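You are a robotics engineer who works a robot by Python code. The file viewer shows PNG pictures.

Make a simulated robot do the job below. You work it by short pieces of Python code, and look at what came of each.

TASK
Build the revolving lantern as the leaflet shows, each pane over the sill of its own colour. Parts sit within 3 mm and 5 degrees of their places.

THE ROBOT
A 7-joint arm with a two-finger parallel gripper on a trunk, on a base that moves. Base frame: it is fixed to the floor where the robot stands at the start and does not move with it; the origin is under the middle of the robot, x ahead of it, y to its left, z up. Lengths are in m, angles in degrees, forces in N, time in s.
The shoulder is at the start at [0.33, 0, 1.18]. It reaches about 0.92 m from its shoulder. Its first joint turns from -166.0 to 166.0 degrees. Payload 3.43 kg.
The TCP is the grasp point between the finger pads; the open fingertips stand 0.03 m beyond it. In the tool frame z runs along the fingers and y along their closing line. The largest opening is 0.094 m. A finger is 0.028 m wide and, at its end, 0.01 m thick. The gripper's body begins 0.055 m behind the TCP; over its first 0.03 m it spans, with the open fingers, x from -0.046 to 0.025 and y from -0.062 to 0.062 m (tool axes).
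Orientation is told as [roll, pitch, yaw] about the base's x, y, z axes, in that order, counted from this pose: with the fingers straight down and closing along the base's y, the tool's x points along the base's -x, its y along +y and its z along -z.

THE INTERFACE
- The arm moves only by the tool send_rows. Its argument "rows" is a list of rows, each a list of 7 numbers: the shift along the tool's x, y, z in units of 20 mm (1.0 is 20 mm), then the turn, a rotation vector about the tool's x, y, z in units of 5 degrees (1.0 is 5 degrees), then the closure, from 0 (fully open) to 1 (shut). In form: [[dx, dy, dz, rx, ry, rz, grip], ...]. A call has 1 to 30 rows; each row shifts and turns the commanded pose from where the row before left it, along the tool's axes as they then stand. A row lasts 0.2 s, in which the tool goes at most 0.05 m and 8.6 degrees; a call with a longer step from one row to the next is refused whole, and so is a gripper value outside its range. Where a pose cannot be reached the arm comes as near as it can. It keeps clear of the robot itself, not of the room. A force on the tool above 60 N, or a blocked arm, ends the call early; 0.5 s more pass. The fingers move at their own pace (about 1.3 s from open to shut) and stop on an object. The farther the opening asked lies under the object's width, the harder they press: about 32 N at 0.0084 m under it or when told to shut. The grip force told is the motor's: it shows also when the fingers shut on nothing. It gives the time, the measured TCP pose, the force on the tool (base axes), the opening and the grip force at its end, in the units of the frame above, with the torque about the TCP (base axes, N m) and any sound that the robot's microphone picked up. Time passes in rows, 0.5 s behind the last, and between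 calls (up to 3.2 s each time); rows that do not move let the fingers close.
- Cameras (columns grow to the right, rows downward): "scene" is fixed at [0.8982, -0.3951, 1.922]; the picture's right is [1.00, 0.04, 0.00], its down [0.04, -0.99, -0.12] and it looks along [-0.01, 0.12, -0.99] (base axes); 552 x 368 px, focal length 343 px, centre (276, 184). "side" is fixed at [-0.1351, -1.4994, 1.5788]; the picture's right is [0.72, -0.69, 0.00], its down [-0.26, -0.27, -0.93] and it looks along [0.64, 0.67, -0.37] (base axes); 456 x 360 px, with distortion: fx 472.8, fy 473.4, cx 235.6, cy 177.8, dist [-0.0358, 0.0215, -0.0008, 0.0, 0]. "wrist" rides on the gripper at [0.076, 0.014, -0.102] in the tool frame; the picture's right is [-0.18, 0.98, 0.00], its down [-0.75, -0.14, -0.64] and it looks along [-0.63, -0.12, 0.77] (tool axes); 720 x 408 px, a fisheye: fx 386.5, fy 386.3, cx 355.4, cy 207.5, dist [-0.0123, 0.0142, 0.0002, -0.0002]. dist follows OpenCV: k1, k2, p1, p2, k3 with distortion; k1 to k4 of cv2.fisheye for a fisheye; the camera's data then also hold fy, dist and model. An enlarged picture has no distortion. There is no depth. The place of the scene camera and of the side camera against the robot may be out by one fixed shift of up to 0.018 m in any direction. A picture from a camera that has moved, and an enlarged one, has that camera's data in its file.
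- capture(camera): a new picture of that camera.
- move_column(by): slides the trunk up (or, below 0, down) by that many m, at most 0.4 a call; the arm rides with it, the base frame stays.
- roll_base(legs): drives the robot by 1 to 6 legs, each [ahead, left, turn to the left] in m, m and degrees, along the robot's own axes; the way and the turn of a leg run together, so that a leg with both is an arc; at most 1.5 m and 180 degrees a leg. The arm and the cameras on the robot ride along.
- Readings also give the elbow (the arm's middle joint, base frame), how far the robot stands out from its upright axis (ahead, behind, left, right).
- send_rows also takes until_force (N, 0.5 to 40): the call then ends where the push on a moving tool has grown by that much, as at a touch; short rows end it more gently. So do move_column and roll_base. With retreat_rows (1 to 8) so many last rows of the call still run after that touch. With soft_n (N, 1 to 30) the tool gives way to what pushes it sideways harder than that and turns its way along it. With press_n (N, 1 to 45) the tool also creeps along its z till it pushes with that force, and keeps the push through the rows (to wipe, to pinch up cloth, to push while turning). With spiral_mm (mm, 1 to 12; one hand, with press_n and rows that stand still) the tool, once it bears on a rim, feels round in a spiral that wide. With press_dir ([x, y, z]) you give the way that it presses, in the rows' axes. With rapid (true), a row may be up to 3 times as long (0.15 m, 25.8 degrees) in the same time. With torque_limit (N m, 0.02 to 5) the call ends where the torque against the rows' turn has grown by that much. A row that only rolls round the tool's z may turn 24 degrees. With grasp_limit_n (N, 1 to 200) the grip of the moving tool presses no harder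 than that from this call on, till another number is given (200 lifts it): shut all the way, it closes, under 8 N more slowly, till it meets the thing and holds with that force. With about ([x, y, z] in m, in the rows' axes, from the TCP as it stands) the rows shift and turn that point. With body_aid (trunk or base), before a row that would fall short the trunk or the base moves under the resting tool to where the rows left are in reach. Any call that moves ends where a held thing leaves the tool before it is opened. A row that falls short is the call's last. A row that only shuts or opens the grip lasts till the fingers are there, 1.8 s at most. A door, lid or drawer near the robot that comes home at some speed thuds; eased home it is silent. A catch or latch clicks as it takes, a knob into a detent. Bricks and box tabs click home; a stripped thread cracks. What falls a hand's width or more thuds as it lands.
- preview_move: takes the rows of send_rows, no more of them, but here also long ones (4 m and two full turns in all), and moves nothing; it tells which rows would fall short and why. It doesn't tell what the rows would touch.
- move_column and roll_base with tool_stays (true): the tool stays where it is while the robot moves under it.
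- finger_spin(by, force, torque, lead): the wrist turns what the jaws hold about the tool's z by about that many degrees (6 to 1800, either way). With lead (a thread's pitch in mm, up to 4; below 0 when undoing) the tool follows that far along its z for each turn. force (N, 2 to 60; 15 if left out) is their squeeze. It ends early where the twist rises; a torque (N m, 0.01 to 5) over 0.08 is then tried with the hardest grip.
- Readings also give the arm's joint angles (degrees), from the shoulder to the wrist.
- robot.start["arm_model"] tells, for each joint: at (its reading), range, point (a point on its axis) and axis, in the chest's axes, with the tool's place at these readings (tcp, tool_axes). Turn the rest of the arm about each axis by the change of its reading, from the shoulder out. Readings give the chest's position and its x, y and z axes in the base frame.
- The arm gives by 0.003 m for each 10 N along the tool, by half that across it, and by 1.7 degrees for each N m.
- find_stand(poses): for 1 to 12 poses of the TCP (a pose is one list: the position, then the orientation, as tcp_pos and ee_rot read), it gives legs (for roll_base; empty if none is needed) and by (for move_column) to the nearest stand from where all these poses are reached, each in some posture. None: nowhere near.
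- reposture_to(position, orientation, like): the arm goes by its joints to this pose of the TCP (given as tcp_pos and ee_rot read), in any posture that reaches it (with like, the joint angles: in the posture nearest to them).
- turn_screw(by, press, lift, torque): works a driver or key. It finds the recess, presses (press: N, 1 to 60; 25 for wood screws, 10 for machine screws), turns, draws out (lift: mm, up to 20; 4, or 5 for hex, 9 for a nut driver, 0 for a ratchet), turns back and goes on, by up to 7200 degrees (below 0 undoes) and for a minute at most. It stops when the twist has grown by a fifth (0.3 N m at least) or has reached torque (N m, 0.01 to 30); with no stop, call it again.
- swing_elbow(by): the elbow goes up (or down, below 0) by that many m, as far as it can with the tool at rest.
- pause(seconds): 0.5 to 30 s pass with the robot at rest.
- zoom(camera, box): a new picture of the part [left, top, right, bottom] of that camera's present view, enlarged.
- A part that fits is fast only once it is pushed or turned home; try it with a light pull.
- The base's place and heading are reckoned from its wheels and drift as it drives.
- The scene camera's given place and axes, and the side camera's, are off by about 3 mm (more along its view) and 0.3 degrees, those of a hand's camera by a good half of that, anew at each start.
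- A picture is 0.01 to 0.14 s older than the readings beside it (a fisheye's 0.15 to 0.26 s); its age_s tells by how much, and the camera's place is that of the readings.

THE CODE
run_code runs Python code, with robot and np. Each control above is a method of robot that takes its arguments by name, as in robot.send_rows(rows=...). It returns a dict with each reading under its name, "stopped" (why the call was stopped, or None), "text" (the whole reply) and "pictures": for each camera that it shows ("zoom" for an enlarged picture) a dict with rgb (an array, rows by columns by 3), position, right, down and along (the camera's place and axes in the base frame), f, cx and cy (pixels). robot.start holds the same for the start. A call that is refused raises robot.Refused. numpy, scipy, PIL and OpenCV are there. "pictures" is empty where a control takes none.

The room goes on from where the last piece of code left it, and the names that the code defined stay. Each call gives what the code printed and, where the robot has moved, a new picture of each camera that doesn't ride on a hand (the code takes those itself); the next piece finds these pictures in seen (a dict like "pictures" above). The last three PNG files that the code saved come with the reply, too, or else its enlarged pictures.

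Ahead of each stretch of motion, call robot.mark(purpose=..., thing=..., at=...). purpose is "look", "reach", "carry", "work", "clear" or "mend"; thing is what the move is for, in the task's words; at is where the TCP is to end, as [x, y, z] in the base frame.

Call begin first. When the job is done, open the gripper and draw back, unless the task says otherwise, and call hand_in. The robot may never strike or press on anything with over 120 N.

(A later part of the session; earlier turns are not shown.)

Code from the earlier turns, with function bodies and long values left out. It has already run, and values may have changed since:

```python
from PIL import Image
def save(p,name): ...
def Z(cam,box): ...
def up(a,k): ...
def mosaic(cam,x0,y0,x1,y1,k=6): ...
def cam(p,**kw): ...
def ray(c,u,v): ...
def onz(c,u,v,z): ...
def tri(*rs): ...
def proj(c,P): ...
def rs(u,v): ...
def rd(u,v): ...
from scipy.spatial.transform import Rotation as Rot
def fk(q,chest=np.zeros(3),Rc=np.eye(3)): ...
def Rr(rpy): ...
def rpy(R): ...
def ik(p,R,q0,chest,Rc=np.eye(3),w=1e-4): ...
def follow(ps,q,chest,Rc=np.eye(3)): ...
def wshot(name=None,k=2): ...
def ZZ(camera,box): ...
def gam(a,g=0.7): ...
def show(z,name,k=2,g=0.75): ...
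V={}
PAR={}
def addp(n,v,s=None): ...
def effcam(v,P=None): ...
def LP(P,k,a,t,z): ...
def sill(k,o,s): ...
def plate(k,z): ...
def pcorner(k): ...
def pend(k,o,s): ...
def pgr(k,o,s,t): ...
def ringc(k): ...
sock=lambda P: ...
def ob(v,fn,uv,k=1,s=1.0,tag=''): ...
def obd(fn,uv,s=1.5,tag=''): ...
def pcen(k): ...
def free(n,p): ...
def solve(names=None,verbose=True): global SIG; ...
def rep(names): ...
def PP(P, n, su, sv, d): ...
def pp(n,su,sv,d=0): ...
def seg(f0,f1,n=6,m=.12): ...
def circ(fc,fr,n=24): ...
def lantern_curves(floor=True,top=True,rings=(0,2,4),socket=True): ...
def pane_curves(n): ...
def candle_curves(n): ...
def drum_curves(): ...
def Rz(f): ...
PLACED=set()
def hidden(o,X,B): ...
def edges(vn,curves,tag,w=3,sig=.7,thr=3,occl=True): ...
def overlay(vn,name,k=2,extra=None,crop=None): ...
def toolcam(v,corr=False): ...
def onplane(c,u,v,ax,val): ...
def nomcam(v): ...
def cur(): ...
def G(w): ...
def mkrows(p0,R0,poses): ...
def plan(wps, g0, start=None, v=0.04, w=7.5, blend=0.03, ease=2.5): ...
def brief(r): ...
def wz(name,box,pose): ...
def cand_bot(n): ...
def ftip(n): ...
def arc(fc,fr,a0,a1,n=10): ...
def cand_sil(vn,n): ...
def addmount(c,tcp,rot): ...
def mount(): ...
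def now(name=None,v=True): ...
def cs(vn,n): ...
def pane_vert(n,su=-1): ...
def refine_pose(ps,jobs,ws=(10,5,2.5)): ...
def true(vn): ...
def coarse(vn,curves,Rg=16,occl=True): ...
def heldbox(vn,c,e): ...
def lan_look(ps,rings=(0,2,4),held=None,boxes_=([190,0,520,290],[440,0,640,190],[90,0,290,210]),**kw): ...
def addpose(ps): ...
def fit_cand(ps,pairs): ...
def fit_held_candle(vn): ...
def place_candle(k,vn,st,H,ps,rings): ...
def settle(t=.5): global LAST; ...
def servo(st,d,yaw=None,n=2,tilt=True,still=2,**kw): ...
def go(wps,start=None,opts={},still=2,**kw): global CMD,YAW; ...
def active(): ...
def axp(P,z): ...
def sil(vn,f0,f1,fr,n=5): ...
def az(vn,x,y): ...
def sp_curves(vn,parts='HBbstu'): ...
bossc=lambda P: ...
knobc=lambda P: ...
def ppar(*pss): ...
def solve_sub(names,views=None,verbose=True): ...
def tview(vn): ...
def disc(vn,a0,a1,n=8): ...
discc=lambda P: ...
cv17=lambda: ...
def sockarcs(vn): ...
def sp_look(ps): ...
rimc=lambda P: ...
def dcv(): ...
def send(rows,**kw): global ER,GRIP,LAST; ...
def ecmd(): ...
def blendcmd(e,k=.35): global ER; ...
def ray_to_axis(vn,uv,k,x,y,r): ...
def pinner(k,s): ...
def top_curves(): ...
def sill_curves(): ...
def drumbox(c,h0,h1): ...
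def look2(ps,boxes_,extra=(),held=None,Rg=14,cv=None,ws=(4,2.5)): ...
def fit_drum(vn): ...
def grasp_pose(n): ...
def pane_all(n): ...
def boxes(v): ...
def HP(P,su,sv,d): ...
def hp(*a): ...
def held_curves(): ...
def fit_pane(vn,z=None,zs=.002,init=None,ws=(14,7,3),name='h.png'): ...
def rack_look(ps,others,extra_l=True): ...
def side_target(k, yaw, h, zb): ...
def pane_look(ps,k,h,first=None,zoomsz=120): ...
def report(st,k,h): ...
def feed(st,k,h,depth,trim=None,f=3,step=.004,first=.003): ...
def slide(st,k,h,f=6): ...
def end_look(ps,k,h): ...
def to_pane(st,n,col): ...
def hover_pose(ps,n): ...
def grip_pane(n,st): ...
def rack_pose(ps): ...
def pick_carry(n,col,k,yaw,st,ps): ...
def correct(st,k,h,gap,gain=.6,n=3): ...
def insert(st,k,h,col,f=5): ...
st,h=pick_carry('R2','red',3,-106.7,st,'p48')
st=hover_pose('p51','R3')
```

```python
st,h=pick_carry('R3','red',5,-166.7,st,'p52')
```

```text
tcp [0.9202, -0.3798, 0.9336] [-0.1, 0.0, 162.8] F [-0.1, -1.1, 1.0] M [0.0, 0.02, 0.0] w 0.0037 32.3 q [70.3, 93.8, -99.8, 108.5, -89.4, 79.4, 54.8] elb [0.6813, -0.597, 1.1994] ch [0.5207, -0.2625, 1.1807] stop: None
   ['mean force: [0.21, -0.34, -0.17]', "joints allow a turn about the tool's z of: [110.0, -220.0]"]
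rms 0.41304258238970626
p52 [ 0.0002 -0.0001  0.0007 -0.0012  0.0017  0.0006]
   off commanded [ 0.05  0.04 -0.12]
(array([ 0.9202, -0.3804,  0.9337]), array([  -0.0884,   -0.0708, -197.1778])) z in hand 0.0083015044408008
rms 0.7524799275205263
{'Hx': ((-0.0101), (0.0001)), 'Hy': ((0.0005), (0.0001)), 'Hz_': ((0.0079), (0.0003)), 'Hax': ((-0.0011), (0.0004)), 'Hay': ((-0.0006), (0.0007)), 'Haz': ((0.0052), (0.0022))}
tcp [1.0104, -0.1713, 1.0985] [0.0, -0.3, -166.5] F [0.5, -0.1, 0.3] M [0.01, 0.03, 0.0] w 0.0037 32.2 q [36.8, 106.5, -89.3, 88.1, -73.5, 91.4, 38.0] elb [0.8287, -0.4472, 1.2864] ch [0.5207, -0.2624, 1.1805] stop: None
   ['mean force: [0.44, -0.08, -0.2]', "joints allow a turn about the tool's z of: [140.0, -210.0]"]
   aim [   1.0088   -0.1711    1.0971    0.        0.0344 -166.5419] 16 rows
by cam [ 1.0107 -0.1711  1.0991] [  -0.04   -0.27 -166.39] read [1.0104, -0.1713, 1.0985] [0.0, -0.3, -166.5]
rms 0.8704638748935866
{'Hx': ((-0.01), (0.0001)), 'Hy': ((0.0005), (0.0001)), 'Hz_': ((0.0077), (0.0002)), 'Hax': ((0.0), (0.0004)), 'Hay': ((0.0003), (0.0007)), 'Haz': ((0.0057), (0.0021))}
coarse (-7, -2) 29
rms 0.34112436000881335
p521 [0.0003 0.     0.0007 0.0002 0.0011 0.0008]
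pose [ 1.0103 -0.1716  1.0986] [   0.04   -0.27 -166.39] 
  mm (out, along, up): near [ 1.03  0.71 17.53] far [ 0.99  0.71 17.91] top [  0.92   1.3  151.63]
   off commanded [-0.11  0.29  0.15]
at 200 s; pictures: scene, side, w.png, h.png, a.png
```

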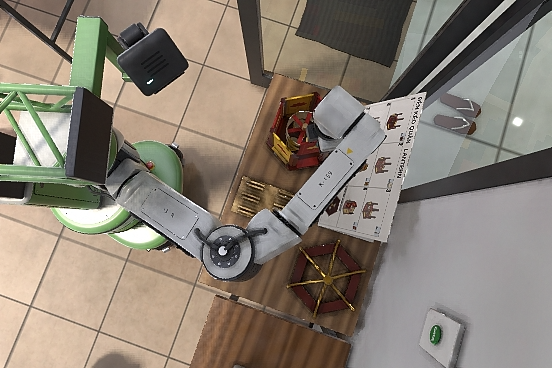

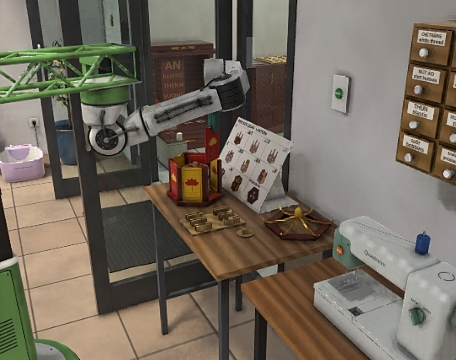

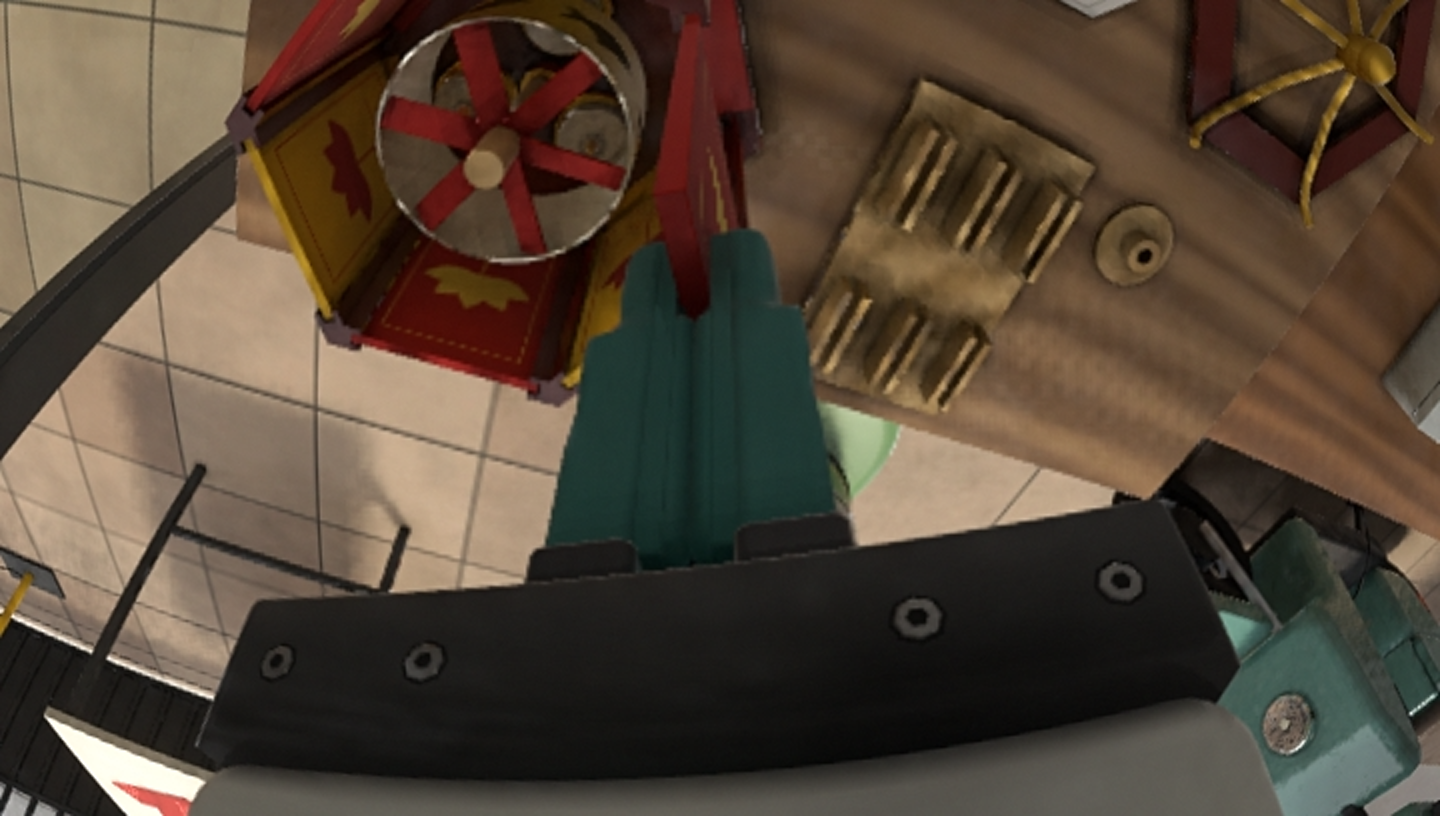

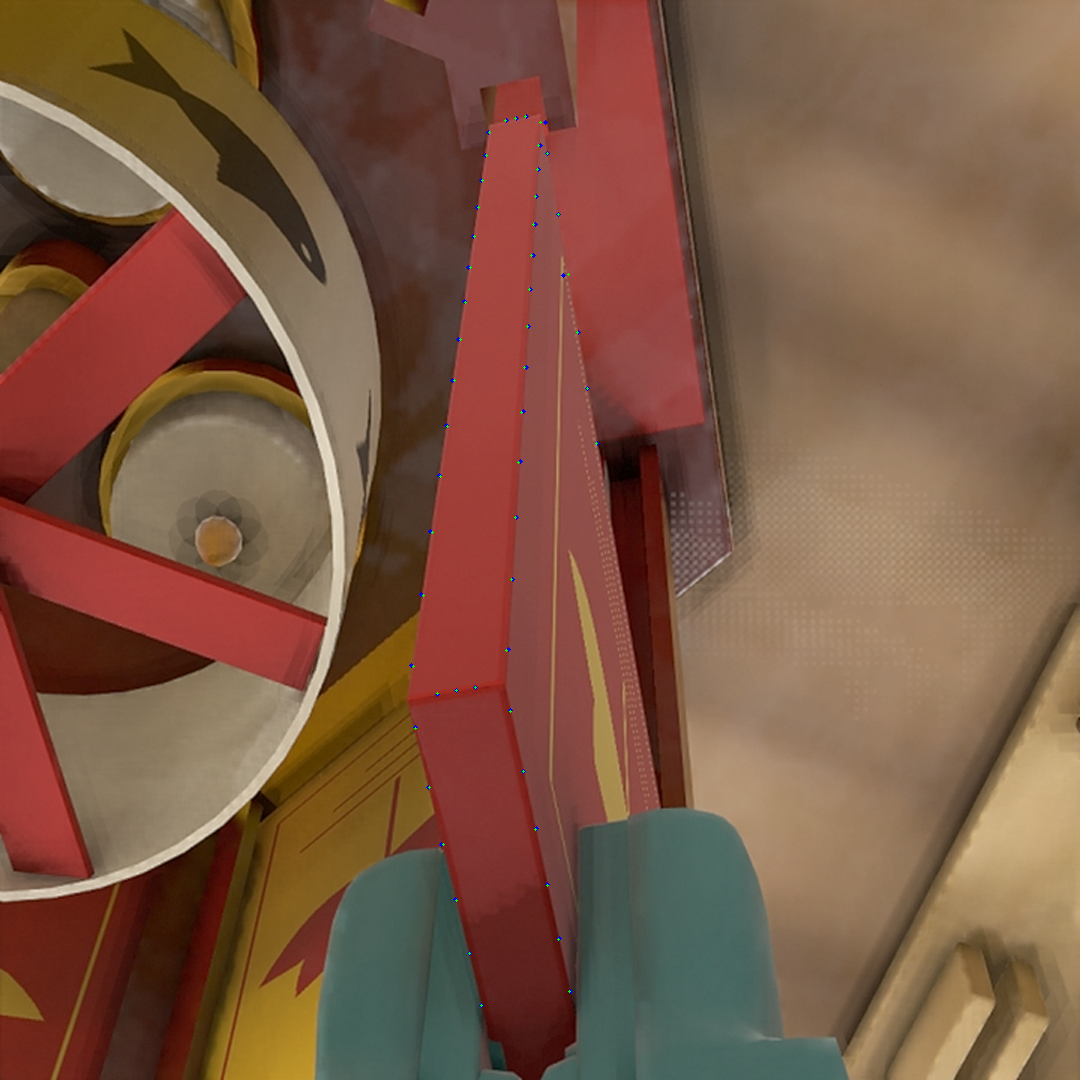

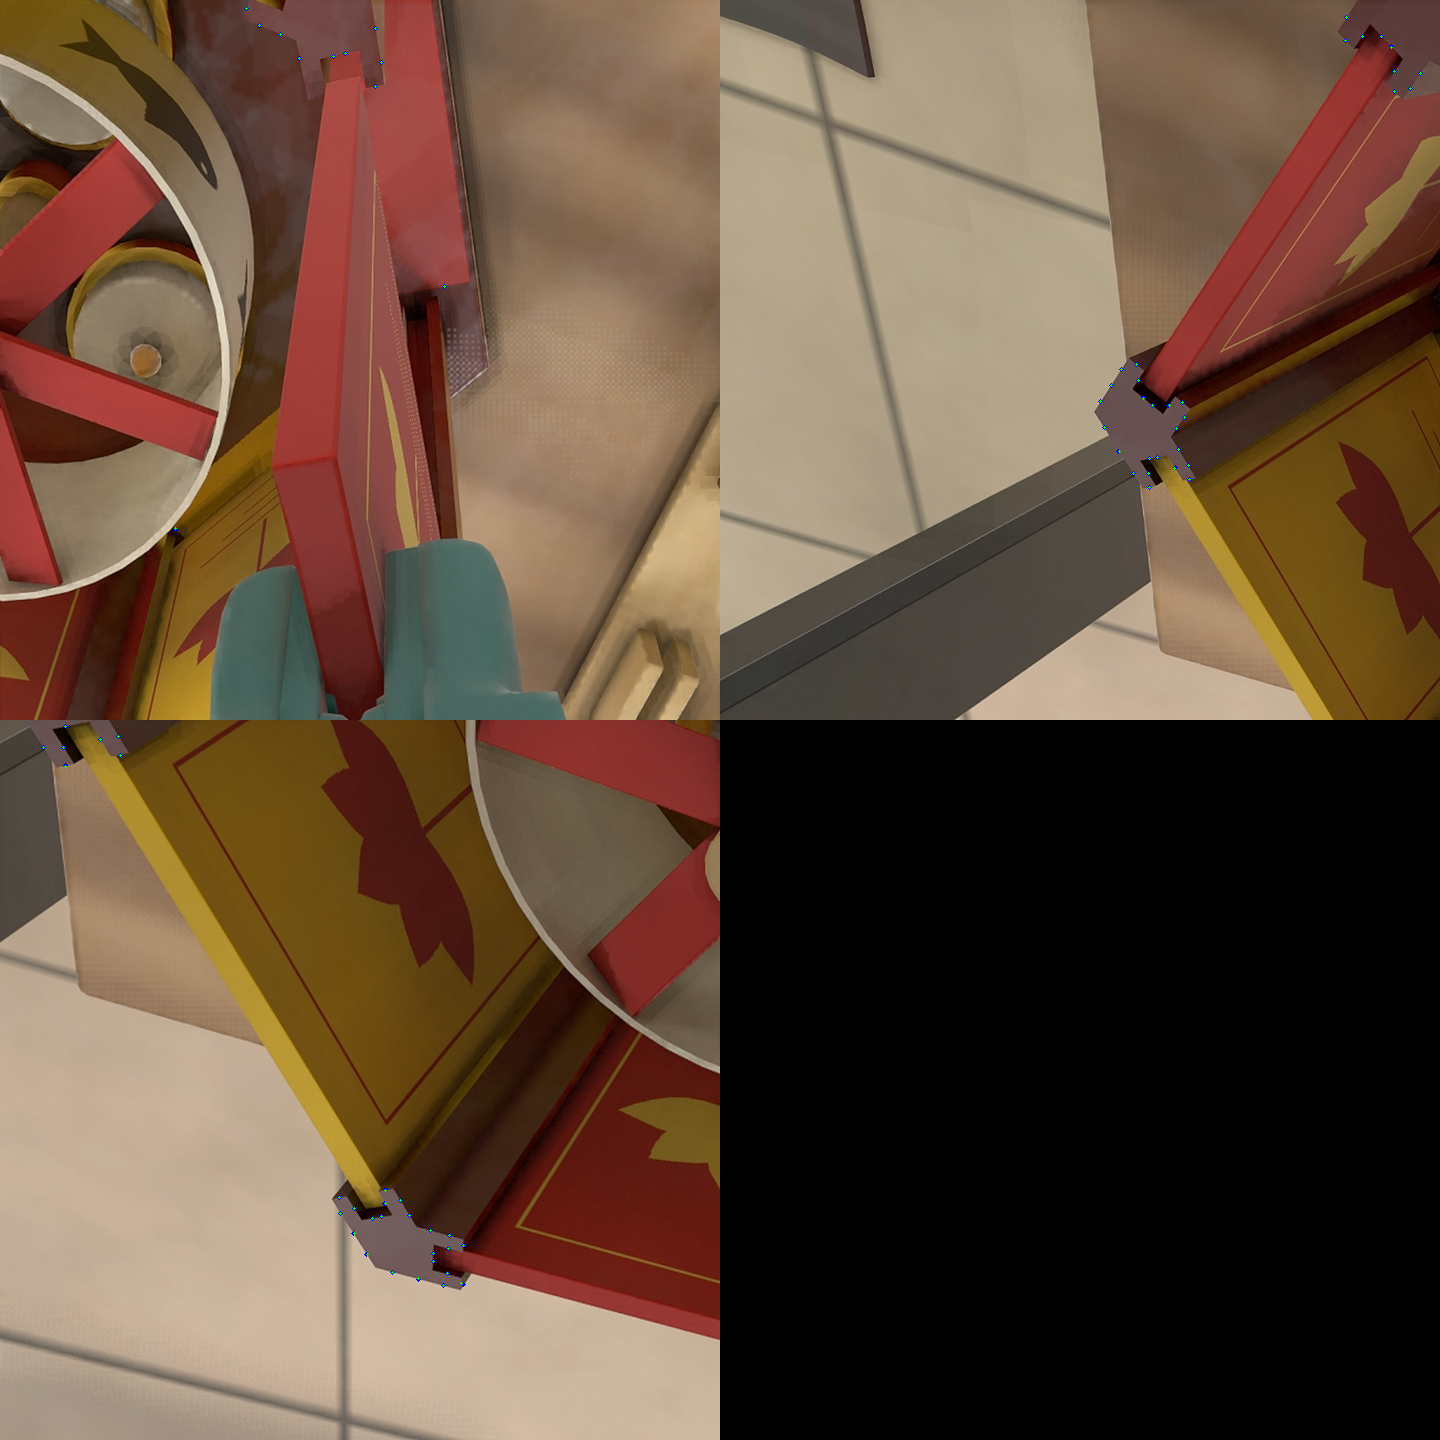

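```python
wz('p521roof',[590,0,720,130],'p521');show('p521roof','r1.png') if False else None
correct(st,5,h,.008); st,ns=pane_look('p53',5,h)
wz('p53roof',[590,0,720,130],'p53');overlay('p53roof','r1.png',1.5)
```

```text
shift mm [-0.55  0.49 -9.72] turn [0. 0. 0.]
tcp [1.0096, -0.1701, 1.0894] [0.0, -0.4, -166.5] F [0.6, -0.6, 0.0] M [-0.02, -0.01, -0.02] w 0.0037 32.3 q [36.6, 105.7, -89.9, 88.6, -74.1, 90.7, 38.4] elb [0.8311, -0.4487, 1.2826] ch [0.5207, -0.2625, 1.1805] stop: None
   ['mean force: [0.07, -0.12, 0.21]', "joints allow a turn about the tool's z of: [140.0, -210.0]"]
coarse (0, 0) 29
rms 0.354725884198208
p53 [-0.0002 -0.0001  0.0006  0.0005 -0.0009  0.0005]
pose [ 1.0092 -0.1703  1.0885] [   0.01   -0.31 -166.4 ] 
  mm (out, along, up): near [-0.61 -0.07  7.39] far [-0.66 -0.07  7.84] top [ -0.65   0.62 141.52]
at 201 s; pictures: scene, side, a.png, r1.png
```

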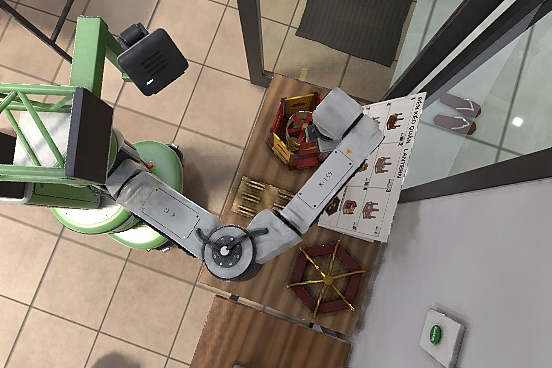

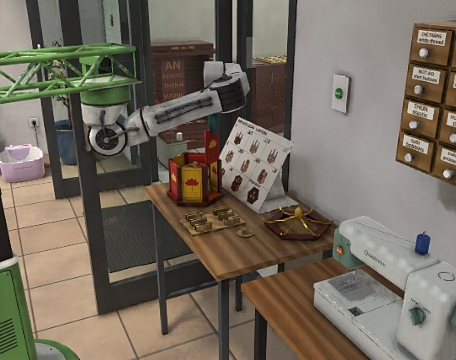

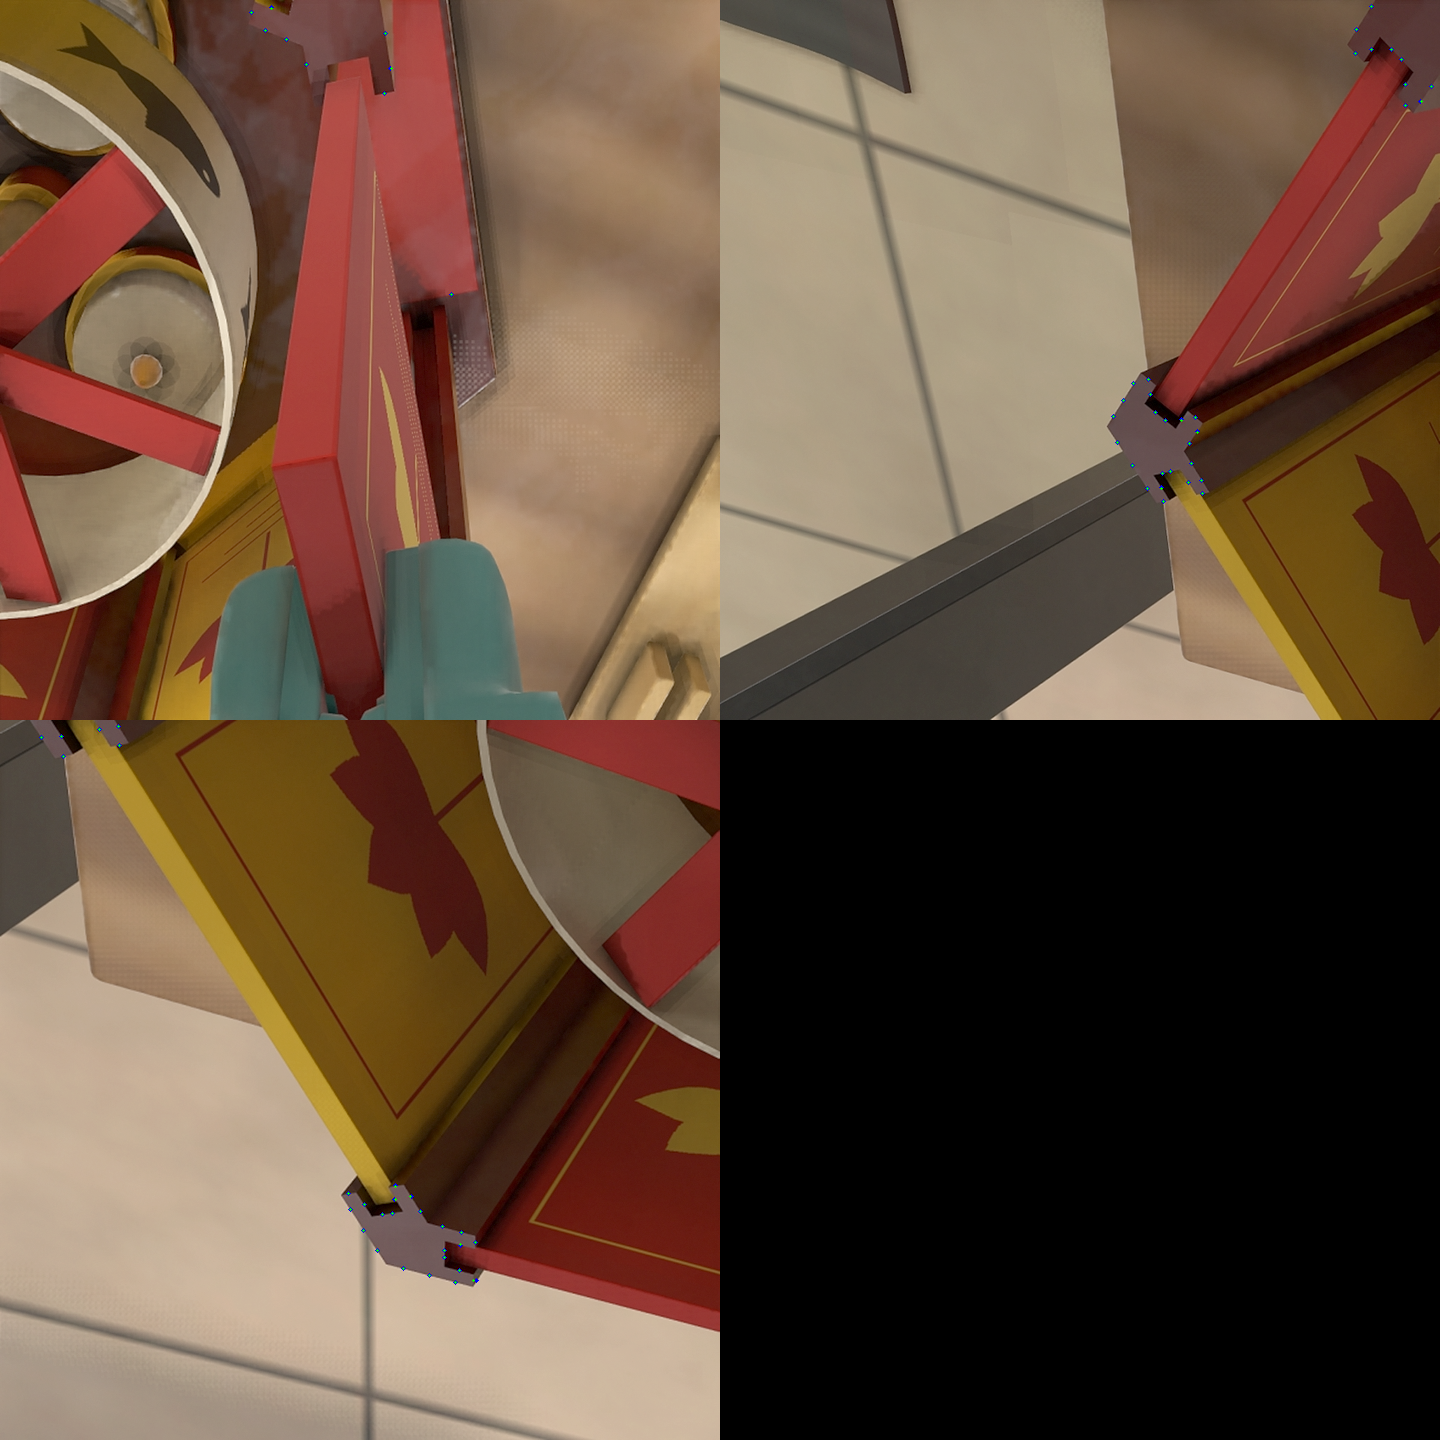

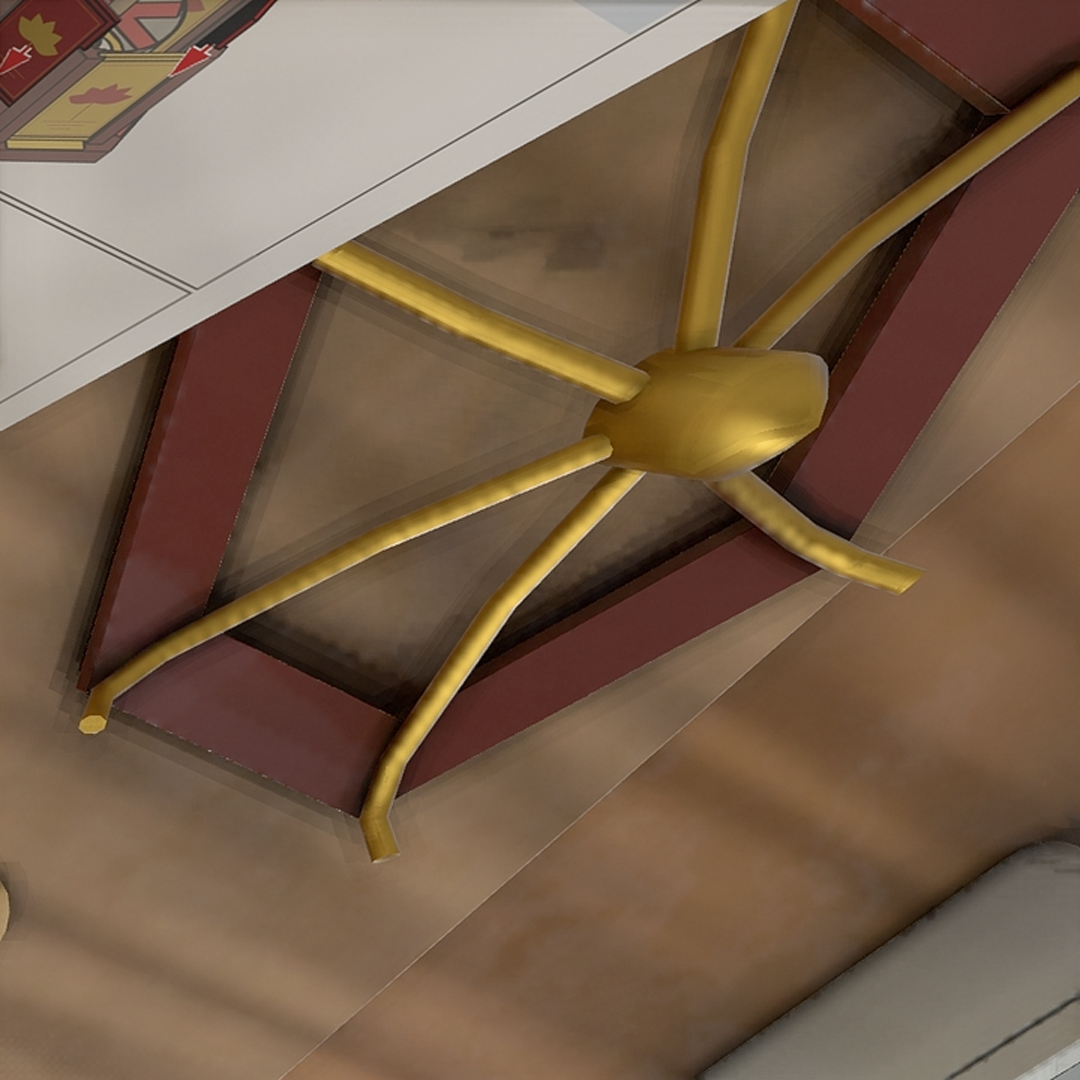

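```python
insert(st,5,h,'red'); st=end_look('p54',5,h)
wz('p54roof',[580,0,720,140],'p54');overlay('p54roof','r1.png',1.5)
```

```text
pose [ 1.0092 -0.1703  1.0885] [   0.01   -0.31 -166.4 ] 
  mm (out, along, up): near [-0.61 -0.07  7.39] far [-0.66 -0.07  7.84] top [ -0.65   0.62 141.52]
   off commanded [-0.05  0.24  0.09]
tcp [1.0095, -0.1693, 0.9454] [0.0, -0.2, -166.5] F [-0.7, -1.0, 1.3] M [-0.02, -0.02, 0.03] w 0.0037 32.1 q [35.8, 95.0, -100.1, 91.3, -85.1, 79.9, 40.9] elb [0.8438, -0.4522, 1.2027] ch [0.5207, -0.2625, 1.1805] stop: stopped in row 30: the force on the tool changed by as much as was asked; the commanded pose now lies on the row's line, as far along as the tool got
   ["joints allow a turn about the tool's z of: [130.0, -210.0]", "stopped in row 30: the force on the tool changed by as much as was asked; the commanded pose now lies on the row's line, as far along as the tool got"]
tcp [1.0095, -0.1693, 0.9454] [0.0, -0.2, -166.5] F [-1.0, 0.0, 0.9] M [-0.03, -0.02, 0.03] w 0.0037 32.2 q [35.8, 95.0, -100.1, 91.2, -85.1, 79.9, 40.9] elb [0.8438, -0.4522, 1.2027] ch [0.5207, -0.2625, 1.1805] stop: None
   ['mean force: [-0.51, -0.19, 1.56]']
coarse (-6, 8) 23
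rms 0.3770386994230986
p54 [ 0.0007 -0.0006 -0.0004  0.0011  0.0003 -0.0008]
pose [ 1.009  -0.1705  0.9455] [   0.03   -0.08 -166.41] 
  mm (out, along, up): near [  -0.38    0.21 -135.49] far [  -0.44    0.21 -135.4 ] top [-0.47  0.34 -1.54]
at 208 s; pictures: scene, side, w.png, a.png, r1.png
```

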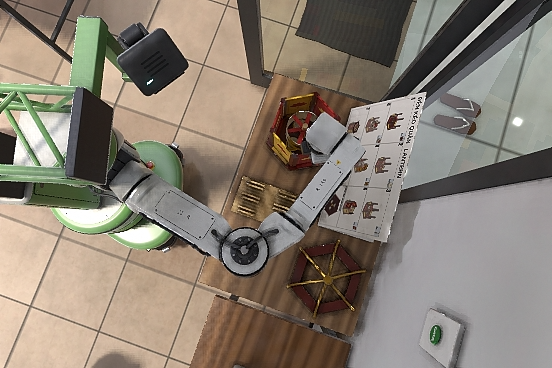

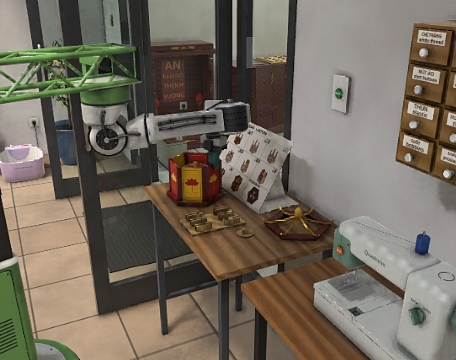

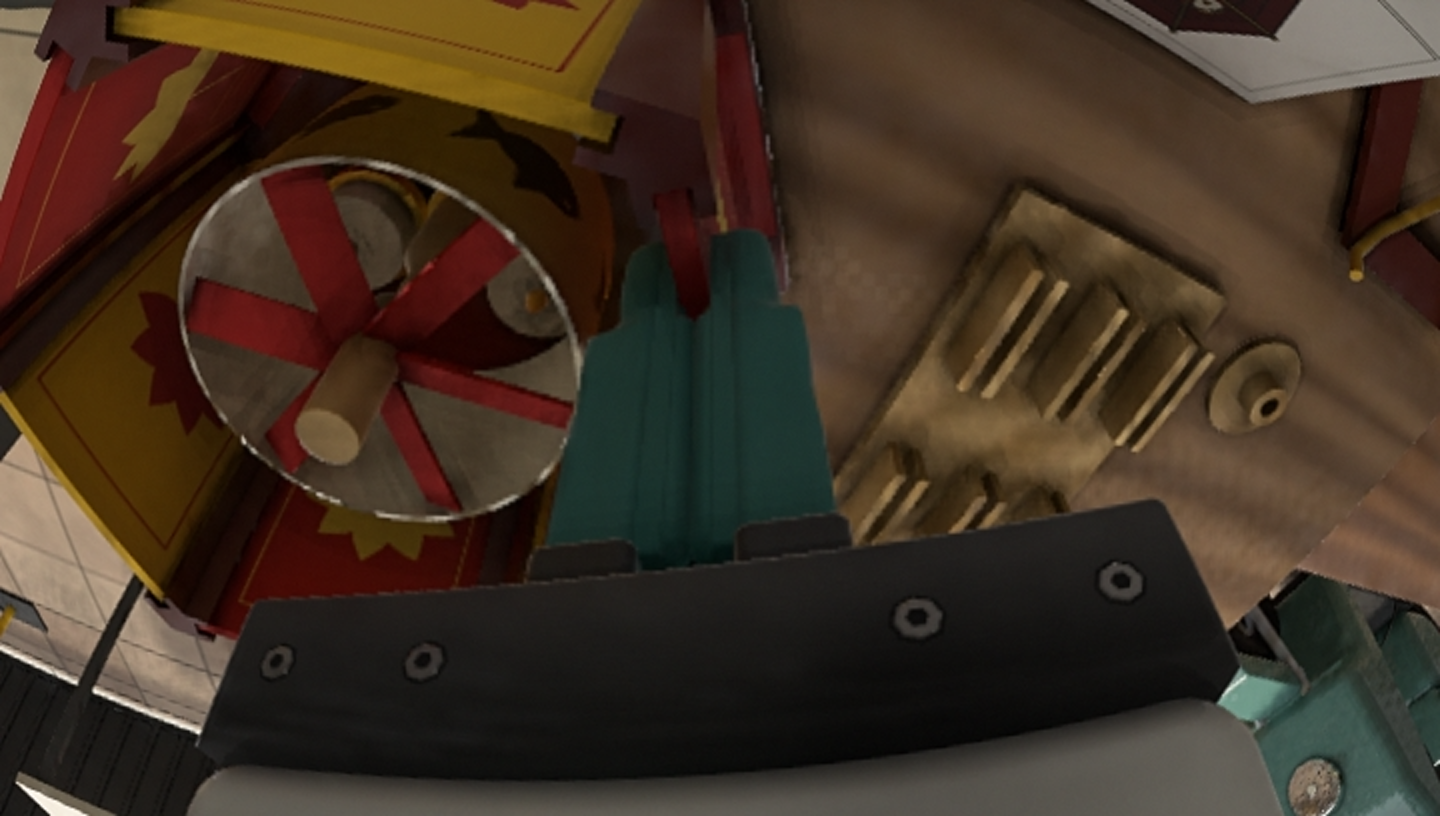

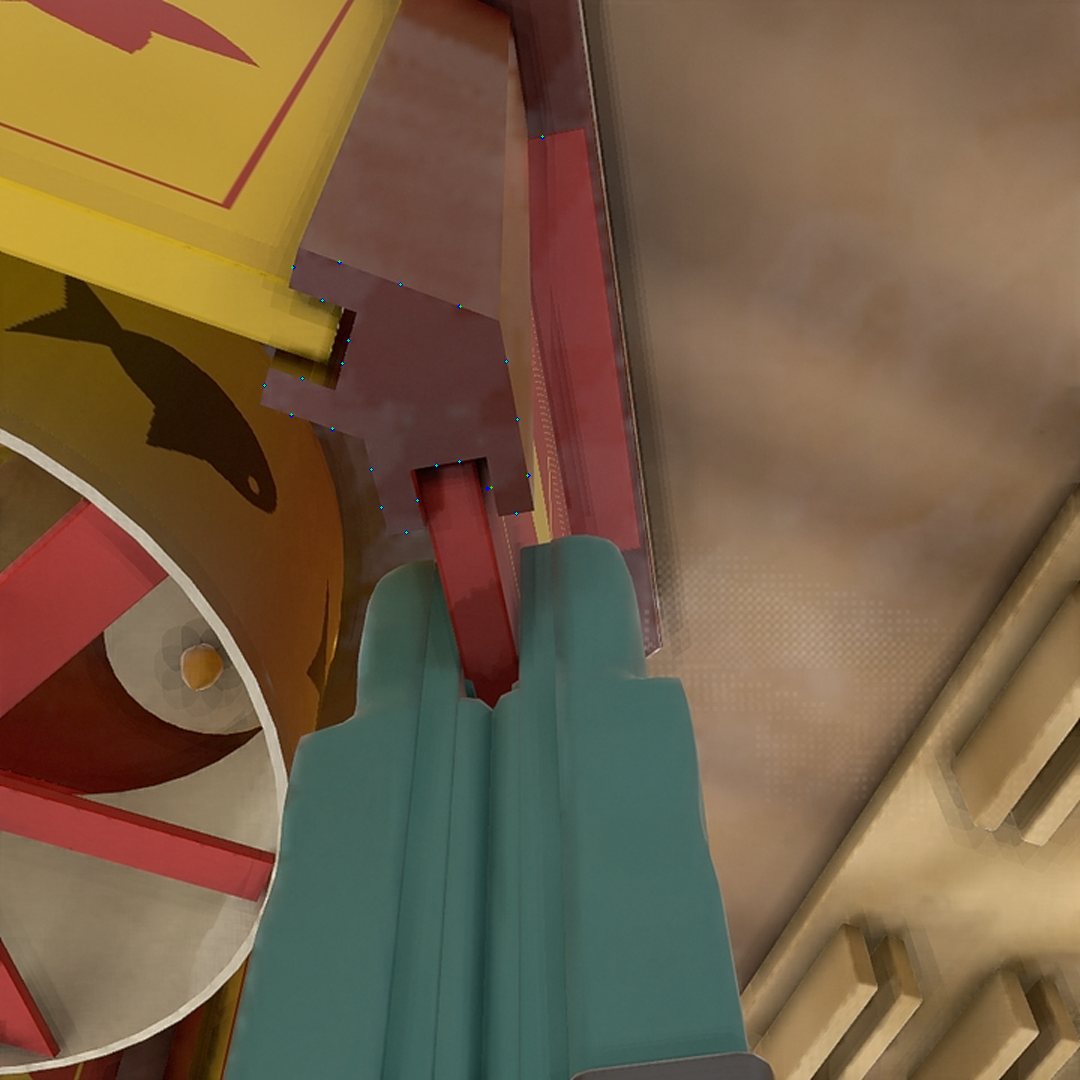

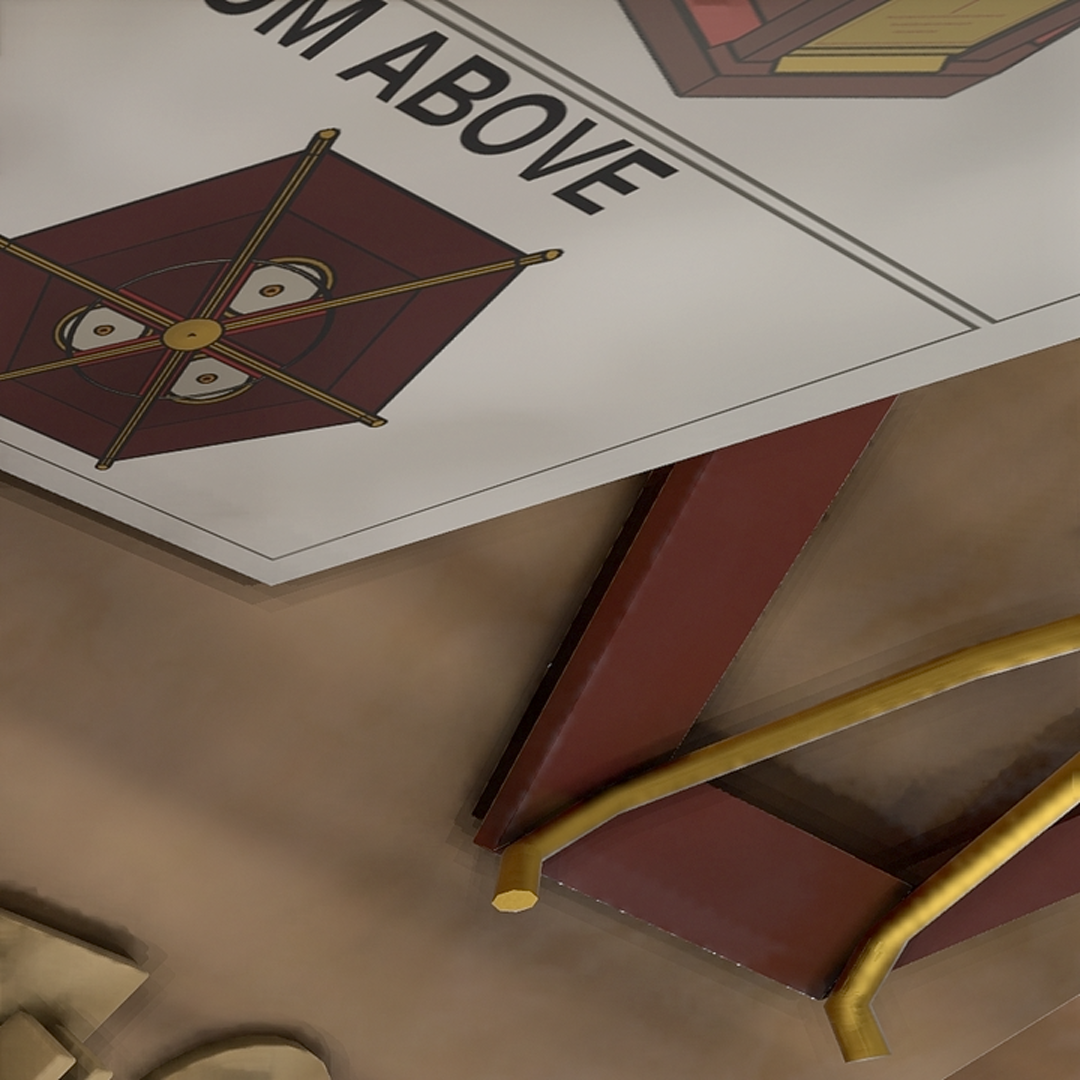

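```python
a=ZZ('side',[258,185,338,265]);b=ZZ('scene',[283,235,373,325])
Image.fromarray(up(gam(a['rgb'],.6),2)).save('r1.png');Image.fromarray(up(gam(b['rgb'],.6),2)).save('r2.png');V['sdroof']=a;V['scroof']=b;print(a.keys(),a['rgb'].shape,b['rgb'].shape)
```

```text
dict_keys(['cam', 'rgb', 'tcp', 'rot', 'camera']) (360, 456, 3) (368, 552, 3)
at 208 s; pictures: r1.png, r2.png
```

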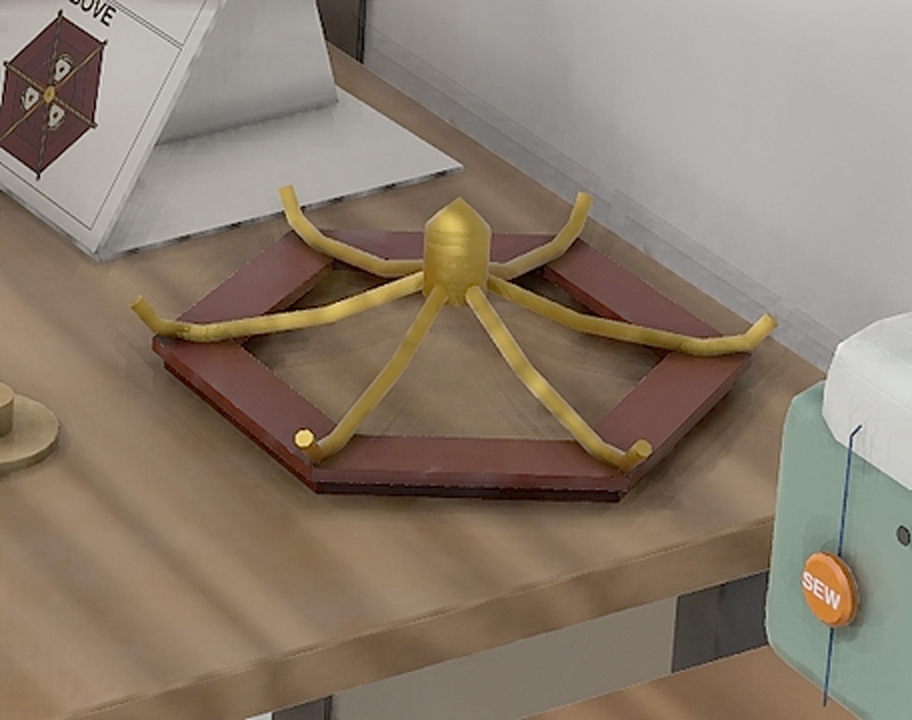

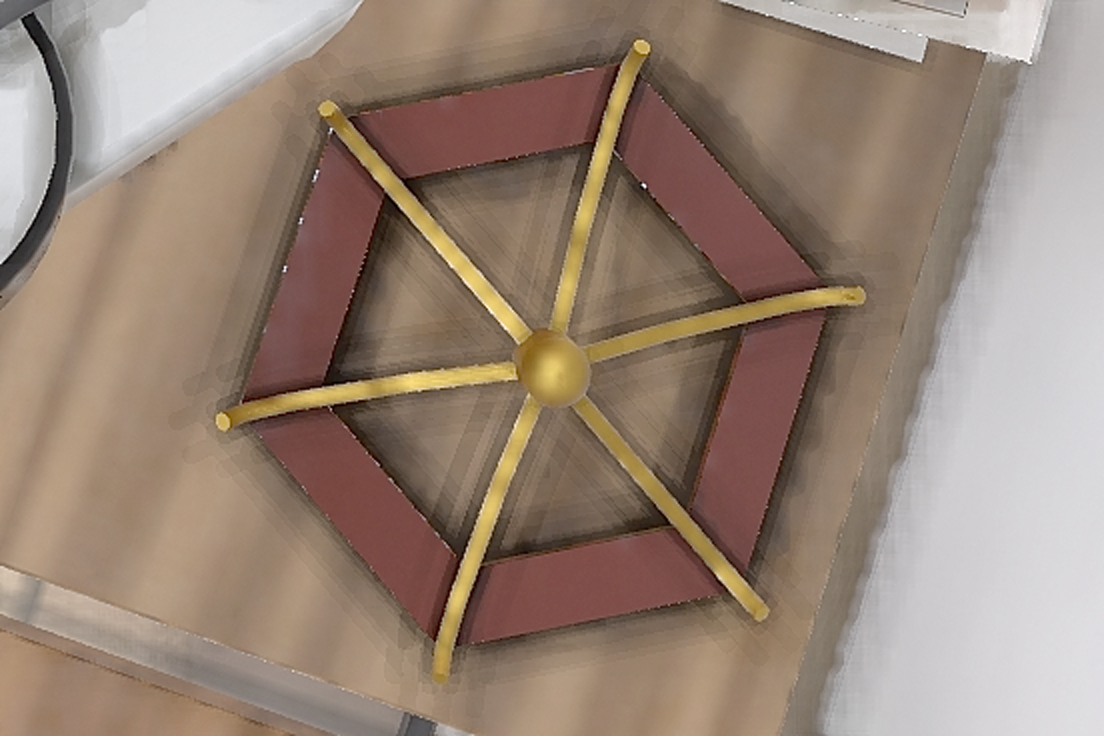

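```python
for n,x,s in (('Ox',1.0705,.01),('Oy',-.550,.01),('Oz',.794,.01),('Of',-.2913,.1),('Oo',.101,.01),('Oi',.074,.01),('Ot',.005,.005),('Os',.099,.01),('Oh',.013,.01),('Ok',.0125,.003),('Oap',.065,.01),('Oc',.055,.01),('Oax',0,1e-5),('Oay',0,1e-5)): addp(n,x,s)
def OR(P): return Rot.from_rotvec([P['Oax'],P['Oay'],0]).as_matrix()@Rz(P['Of'])
def OP(P,k,a,t,z):
    f=k*np.pi/3
    return np.array([P['Ox'],P['Oy'],P['Oz']])+OR(P)@np.array([a*np.cos(f)-t*np.sin(f),a*np.sin(f)+t*np.cos(f),z])
T30=np.tan(np.pi/6)
def oedge(k,an,zf,n=8,m=.16): return seg(lambda P:OP(P,k,P[an],-P[an]*T30,zf(P)),lambda P:OP(P,k,P[an],P[an]*T30,zf(P)),n,m)
def roof_top(ks=range(6),n=8): return [oedge(k,a,lambda P:0,n) for k in ks for a in('Oo','Oi')]
def facing(vn,k): 
    o=effcam(V[vn])['position'];return (o-OP(PAR,k,PAR['Oo'],0,0))@(OP(PAR,k,1,0,0)-OP(PAR,k,0,0,0))
X=np.vstack([g(PAR)[0] for g in roof_top()]+[oedge(k,'Oo',lambda P:-P['Ot'])(PAR)[0] for k in range(6)]+[oedge(k,'Os',lambda P:PAR['zt']-P['Oz'] if 'zt' in PAR else -.013)(PAR)[0] for k in range(6)]+[OP(PAR,0,0,0,PAR['Oap'])[None]])
print([k for k in PAR if k[0]=='z'],[PAR[k] for k in PAR if k[0]=='z'])
overlay('sdroof','r1.png',2.5,extra=X);overlay('scroof','r2.png',2,extra=X);overlay('p53roof','r3.png',1.5,extra=X)
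```

```text
['zt', 'zp', 'ztop', 'zr', 'zs'] [np.float64(0.7805770206153303), np.float64(0.7994815152186494), np.float64(0.9392585119614046), np.float64(0.8061080855987306), np.float64(0.8151568033698039)]
at 208 s; pictures: r1.png, r2.png, r3.png
```

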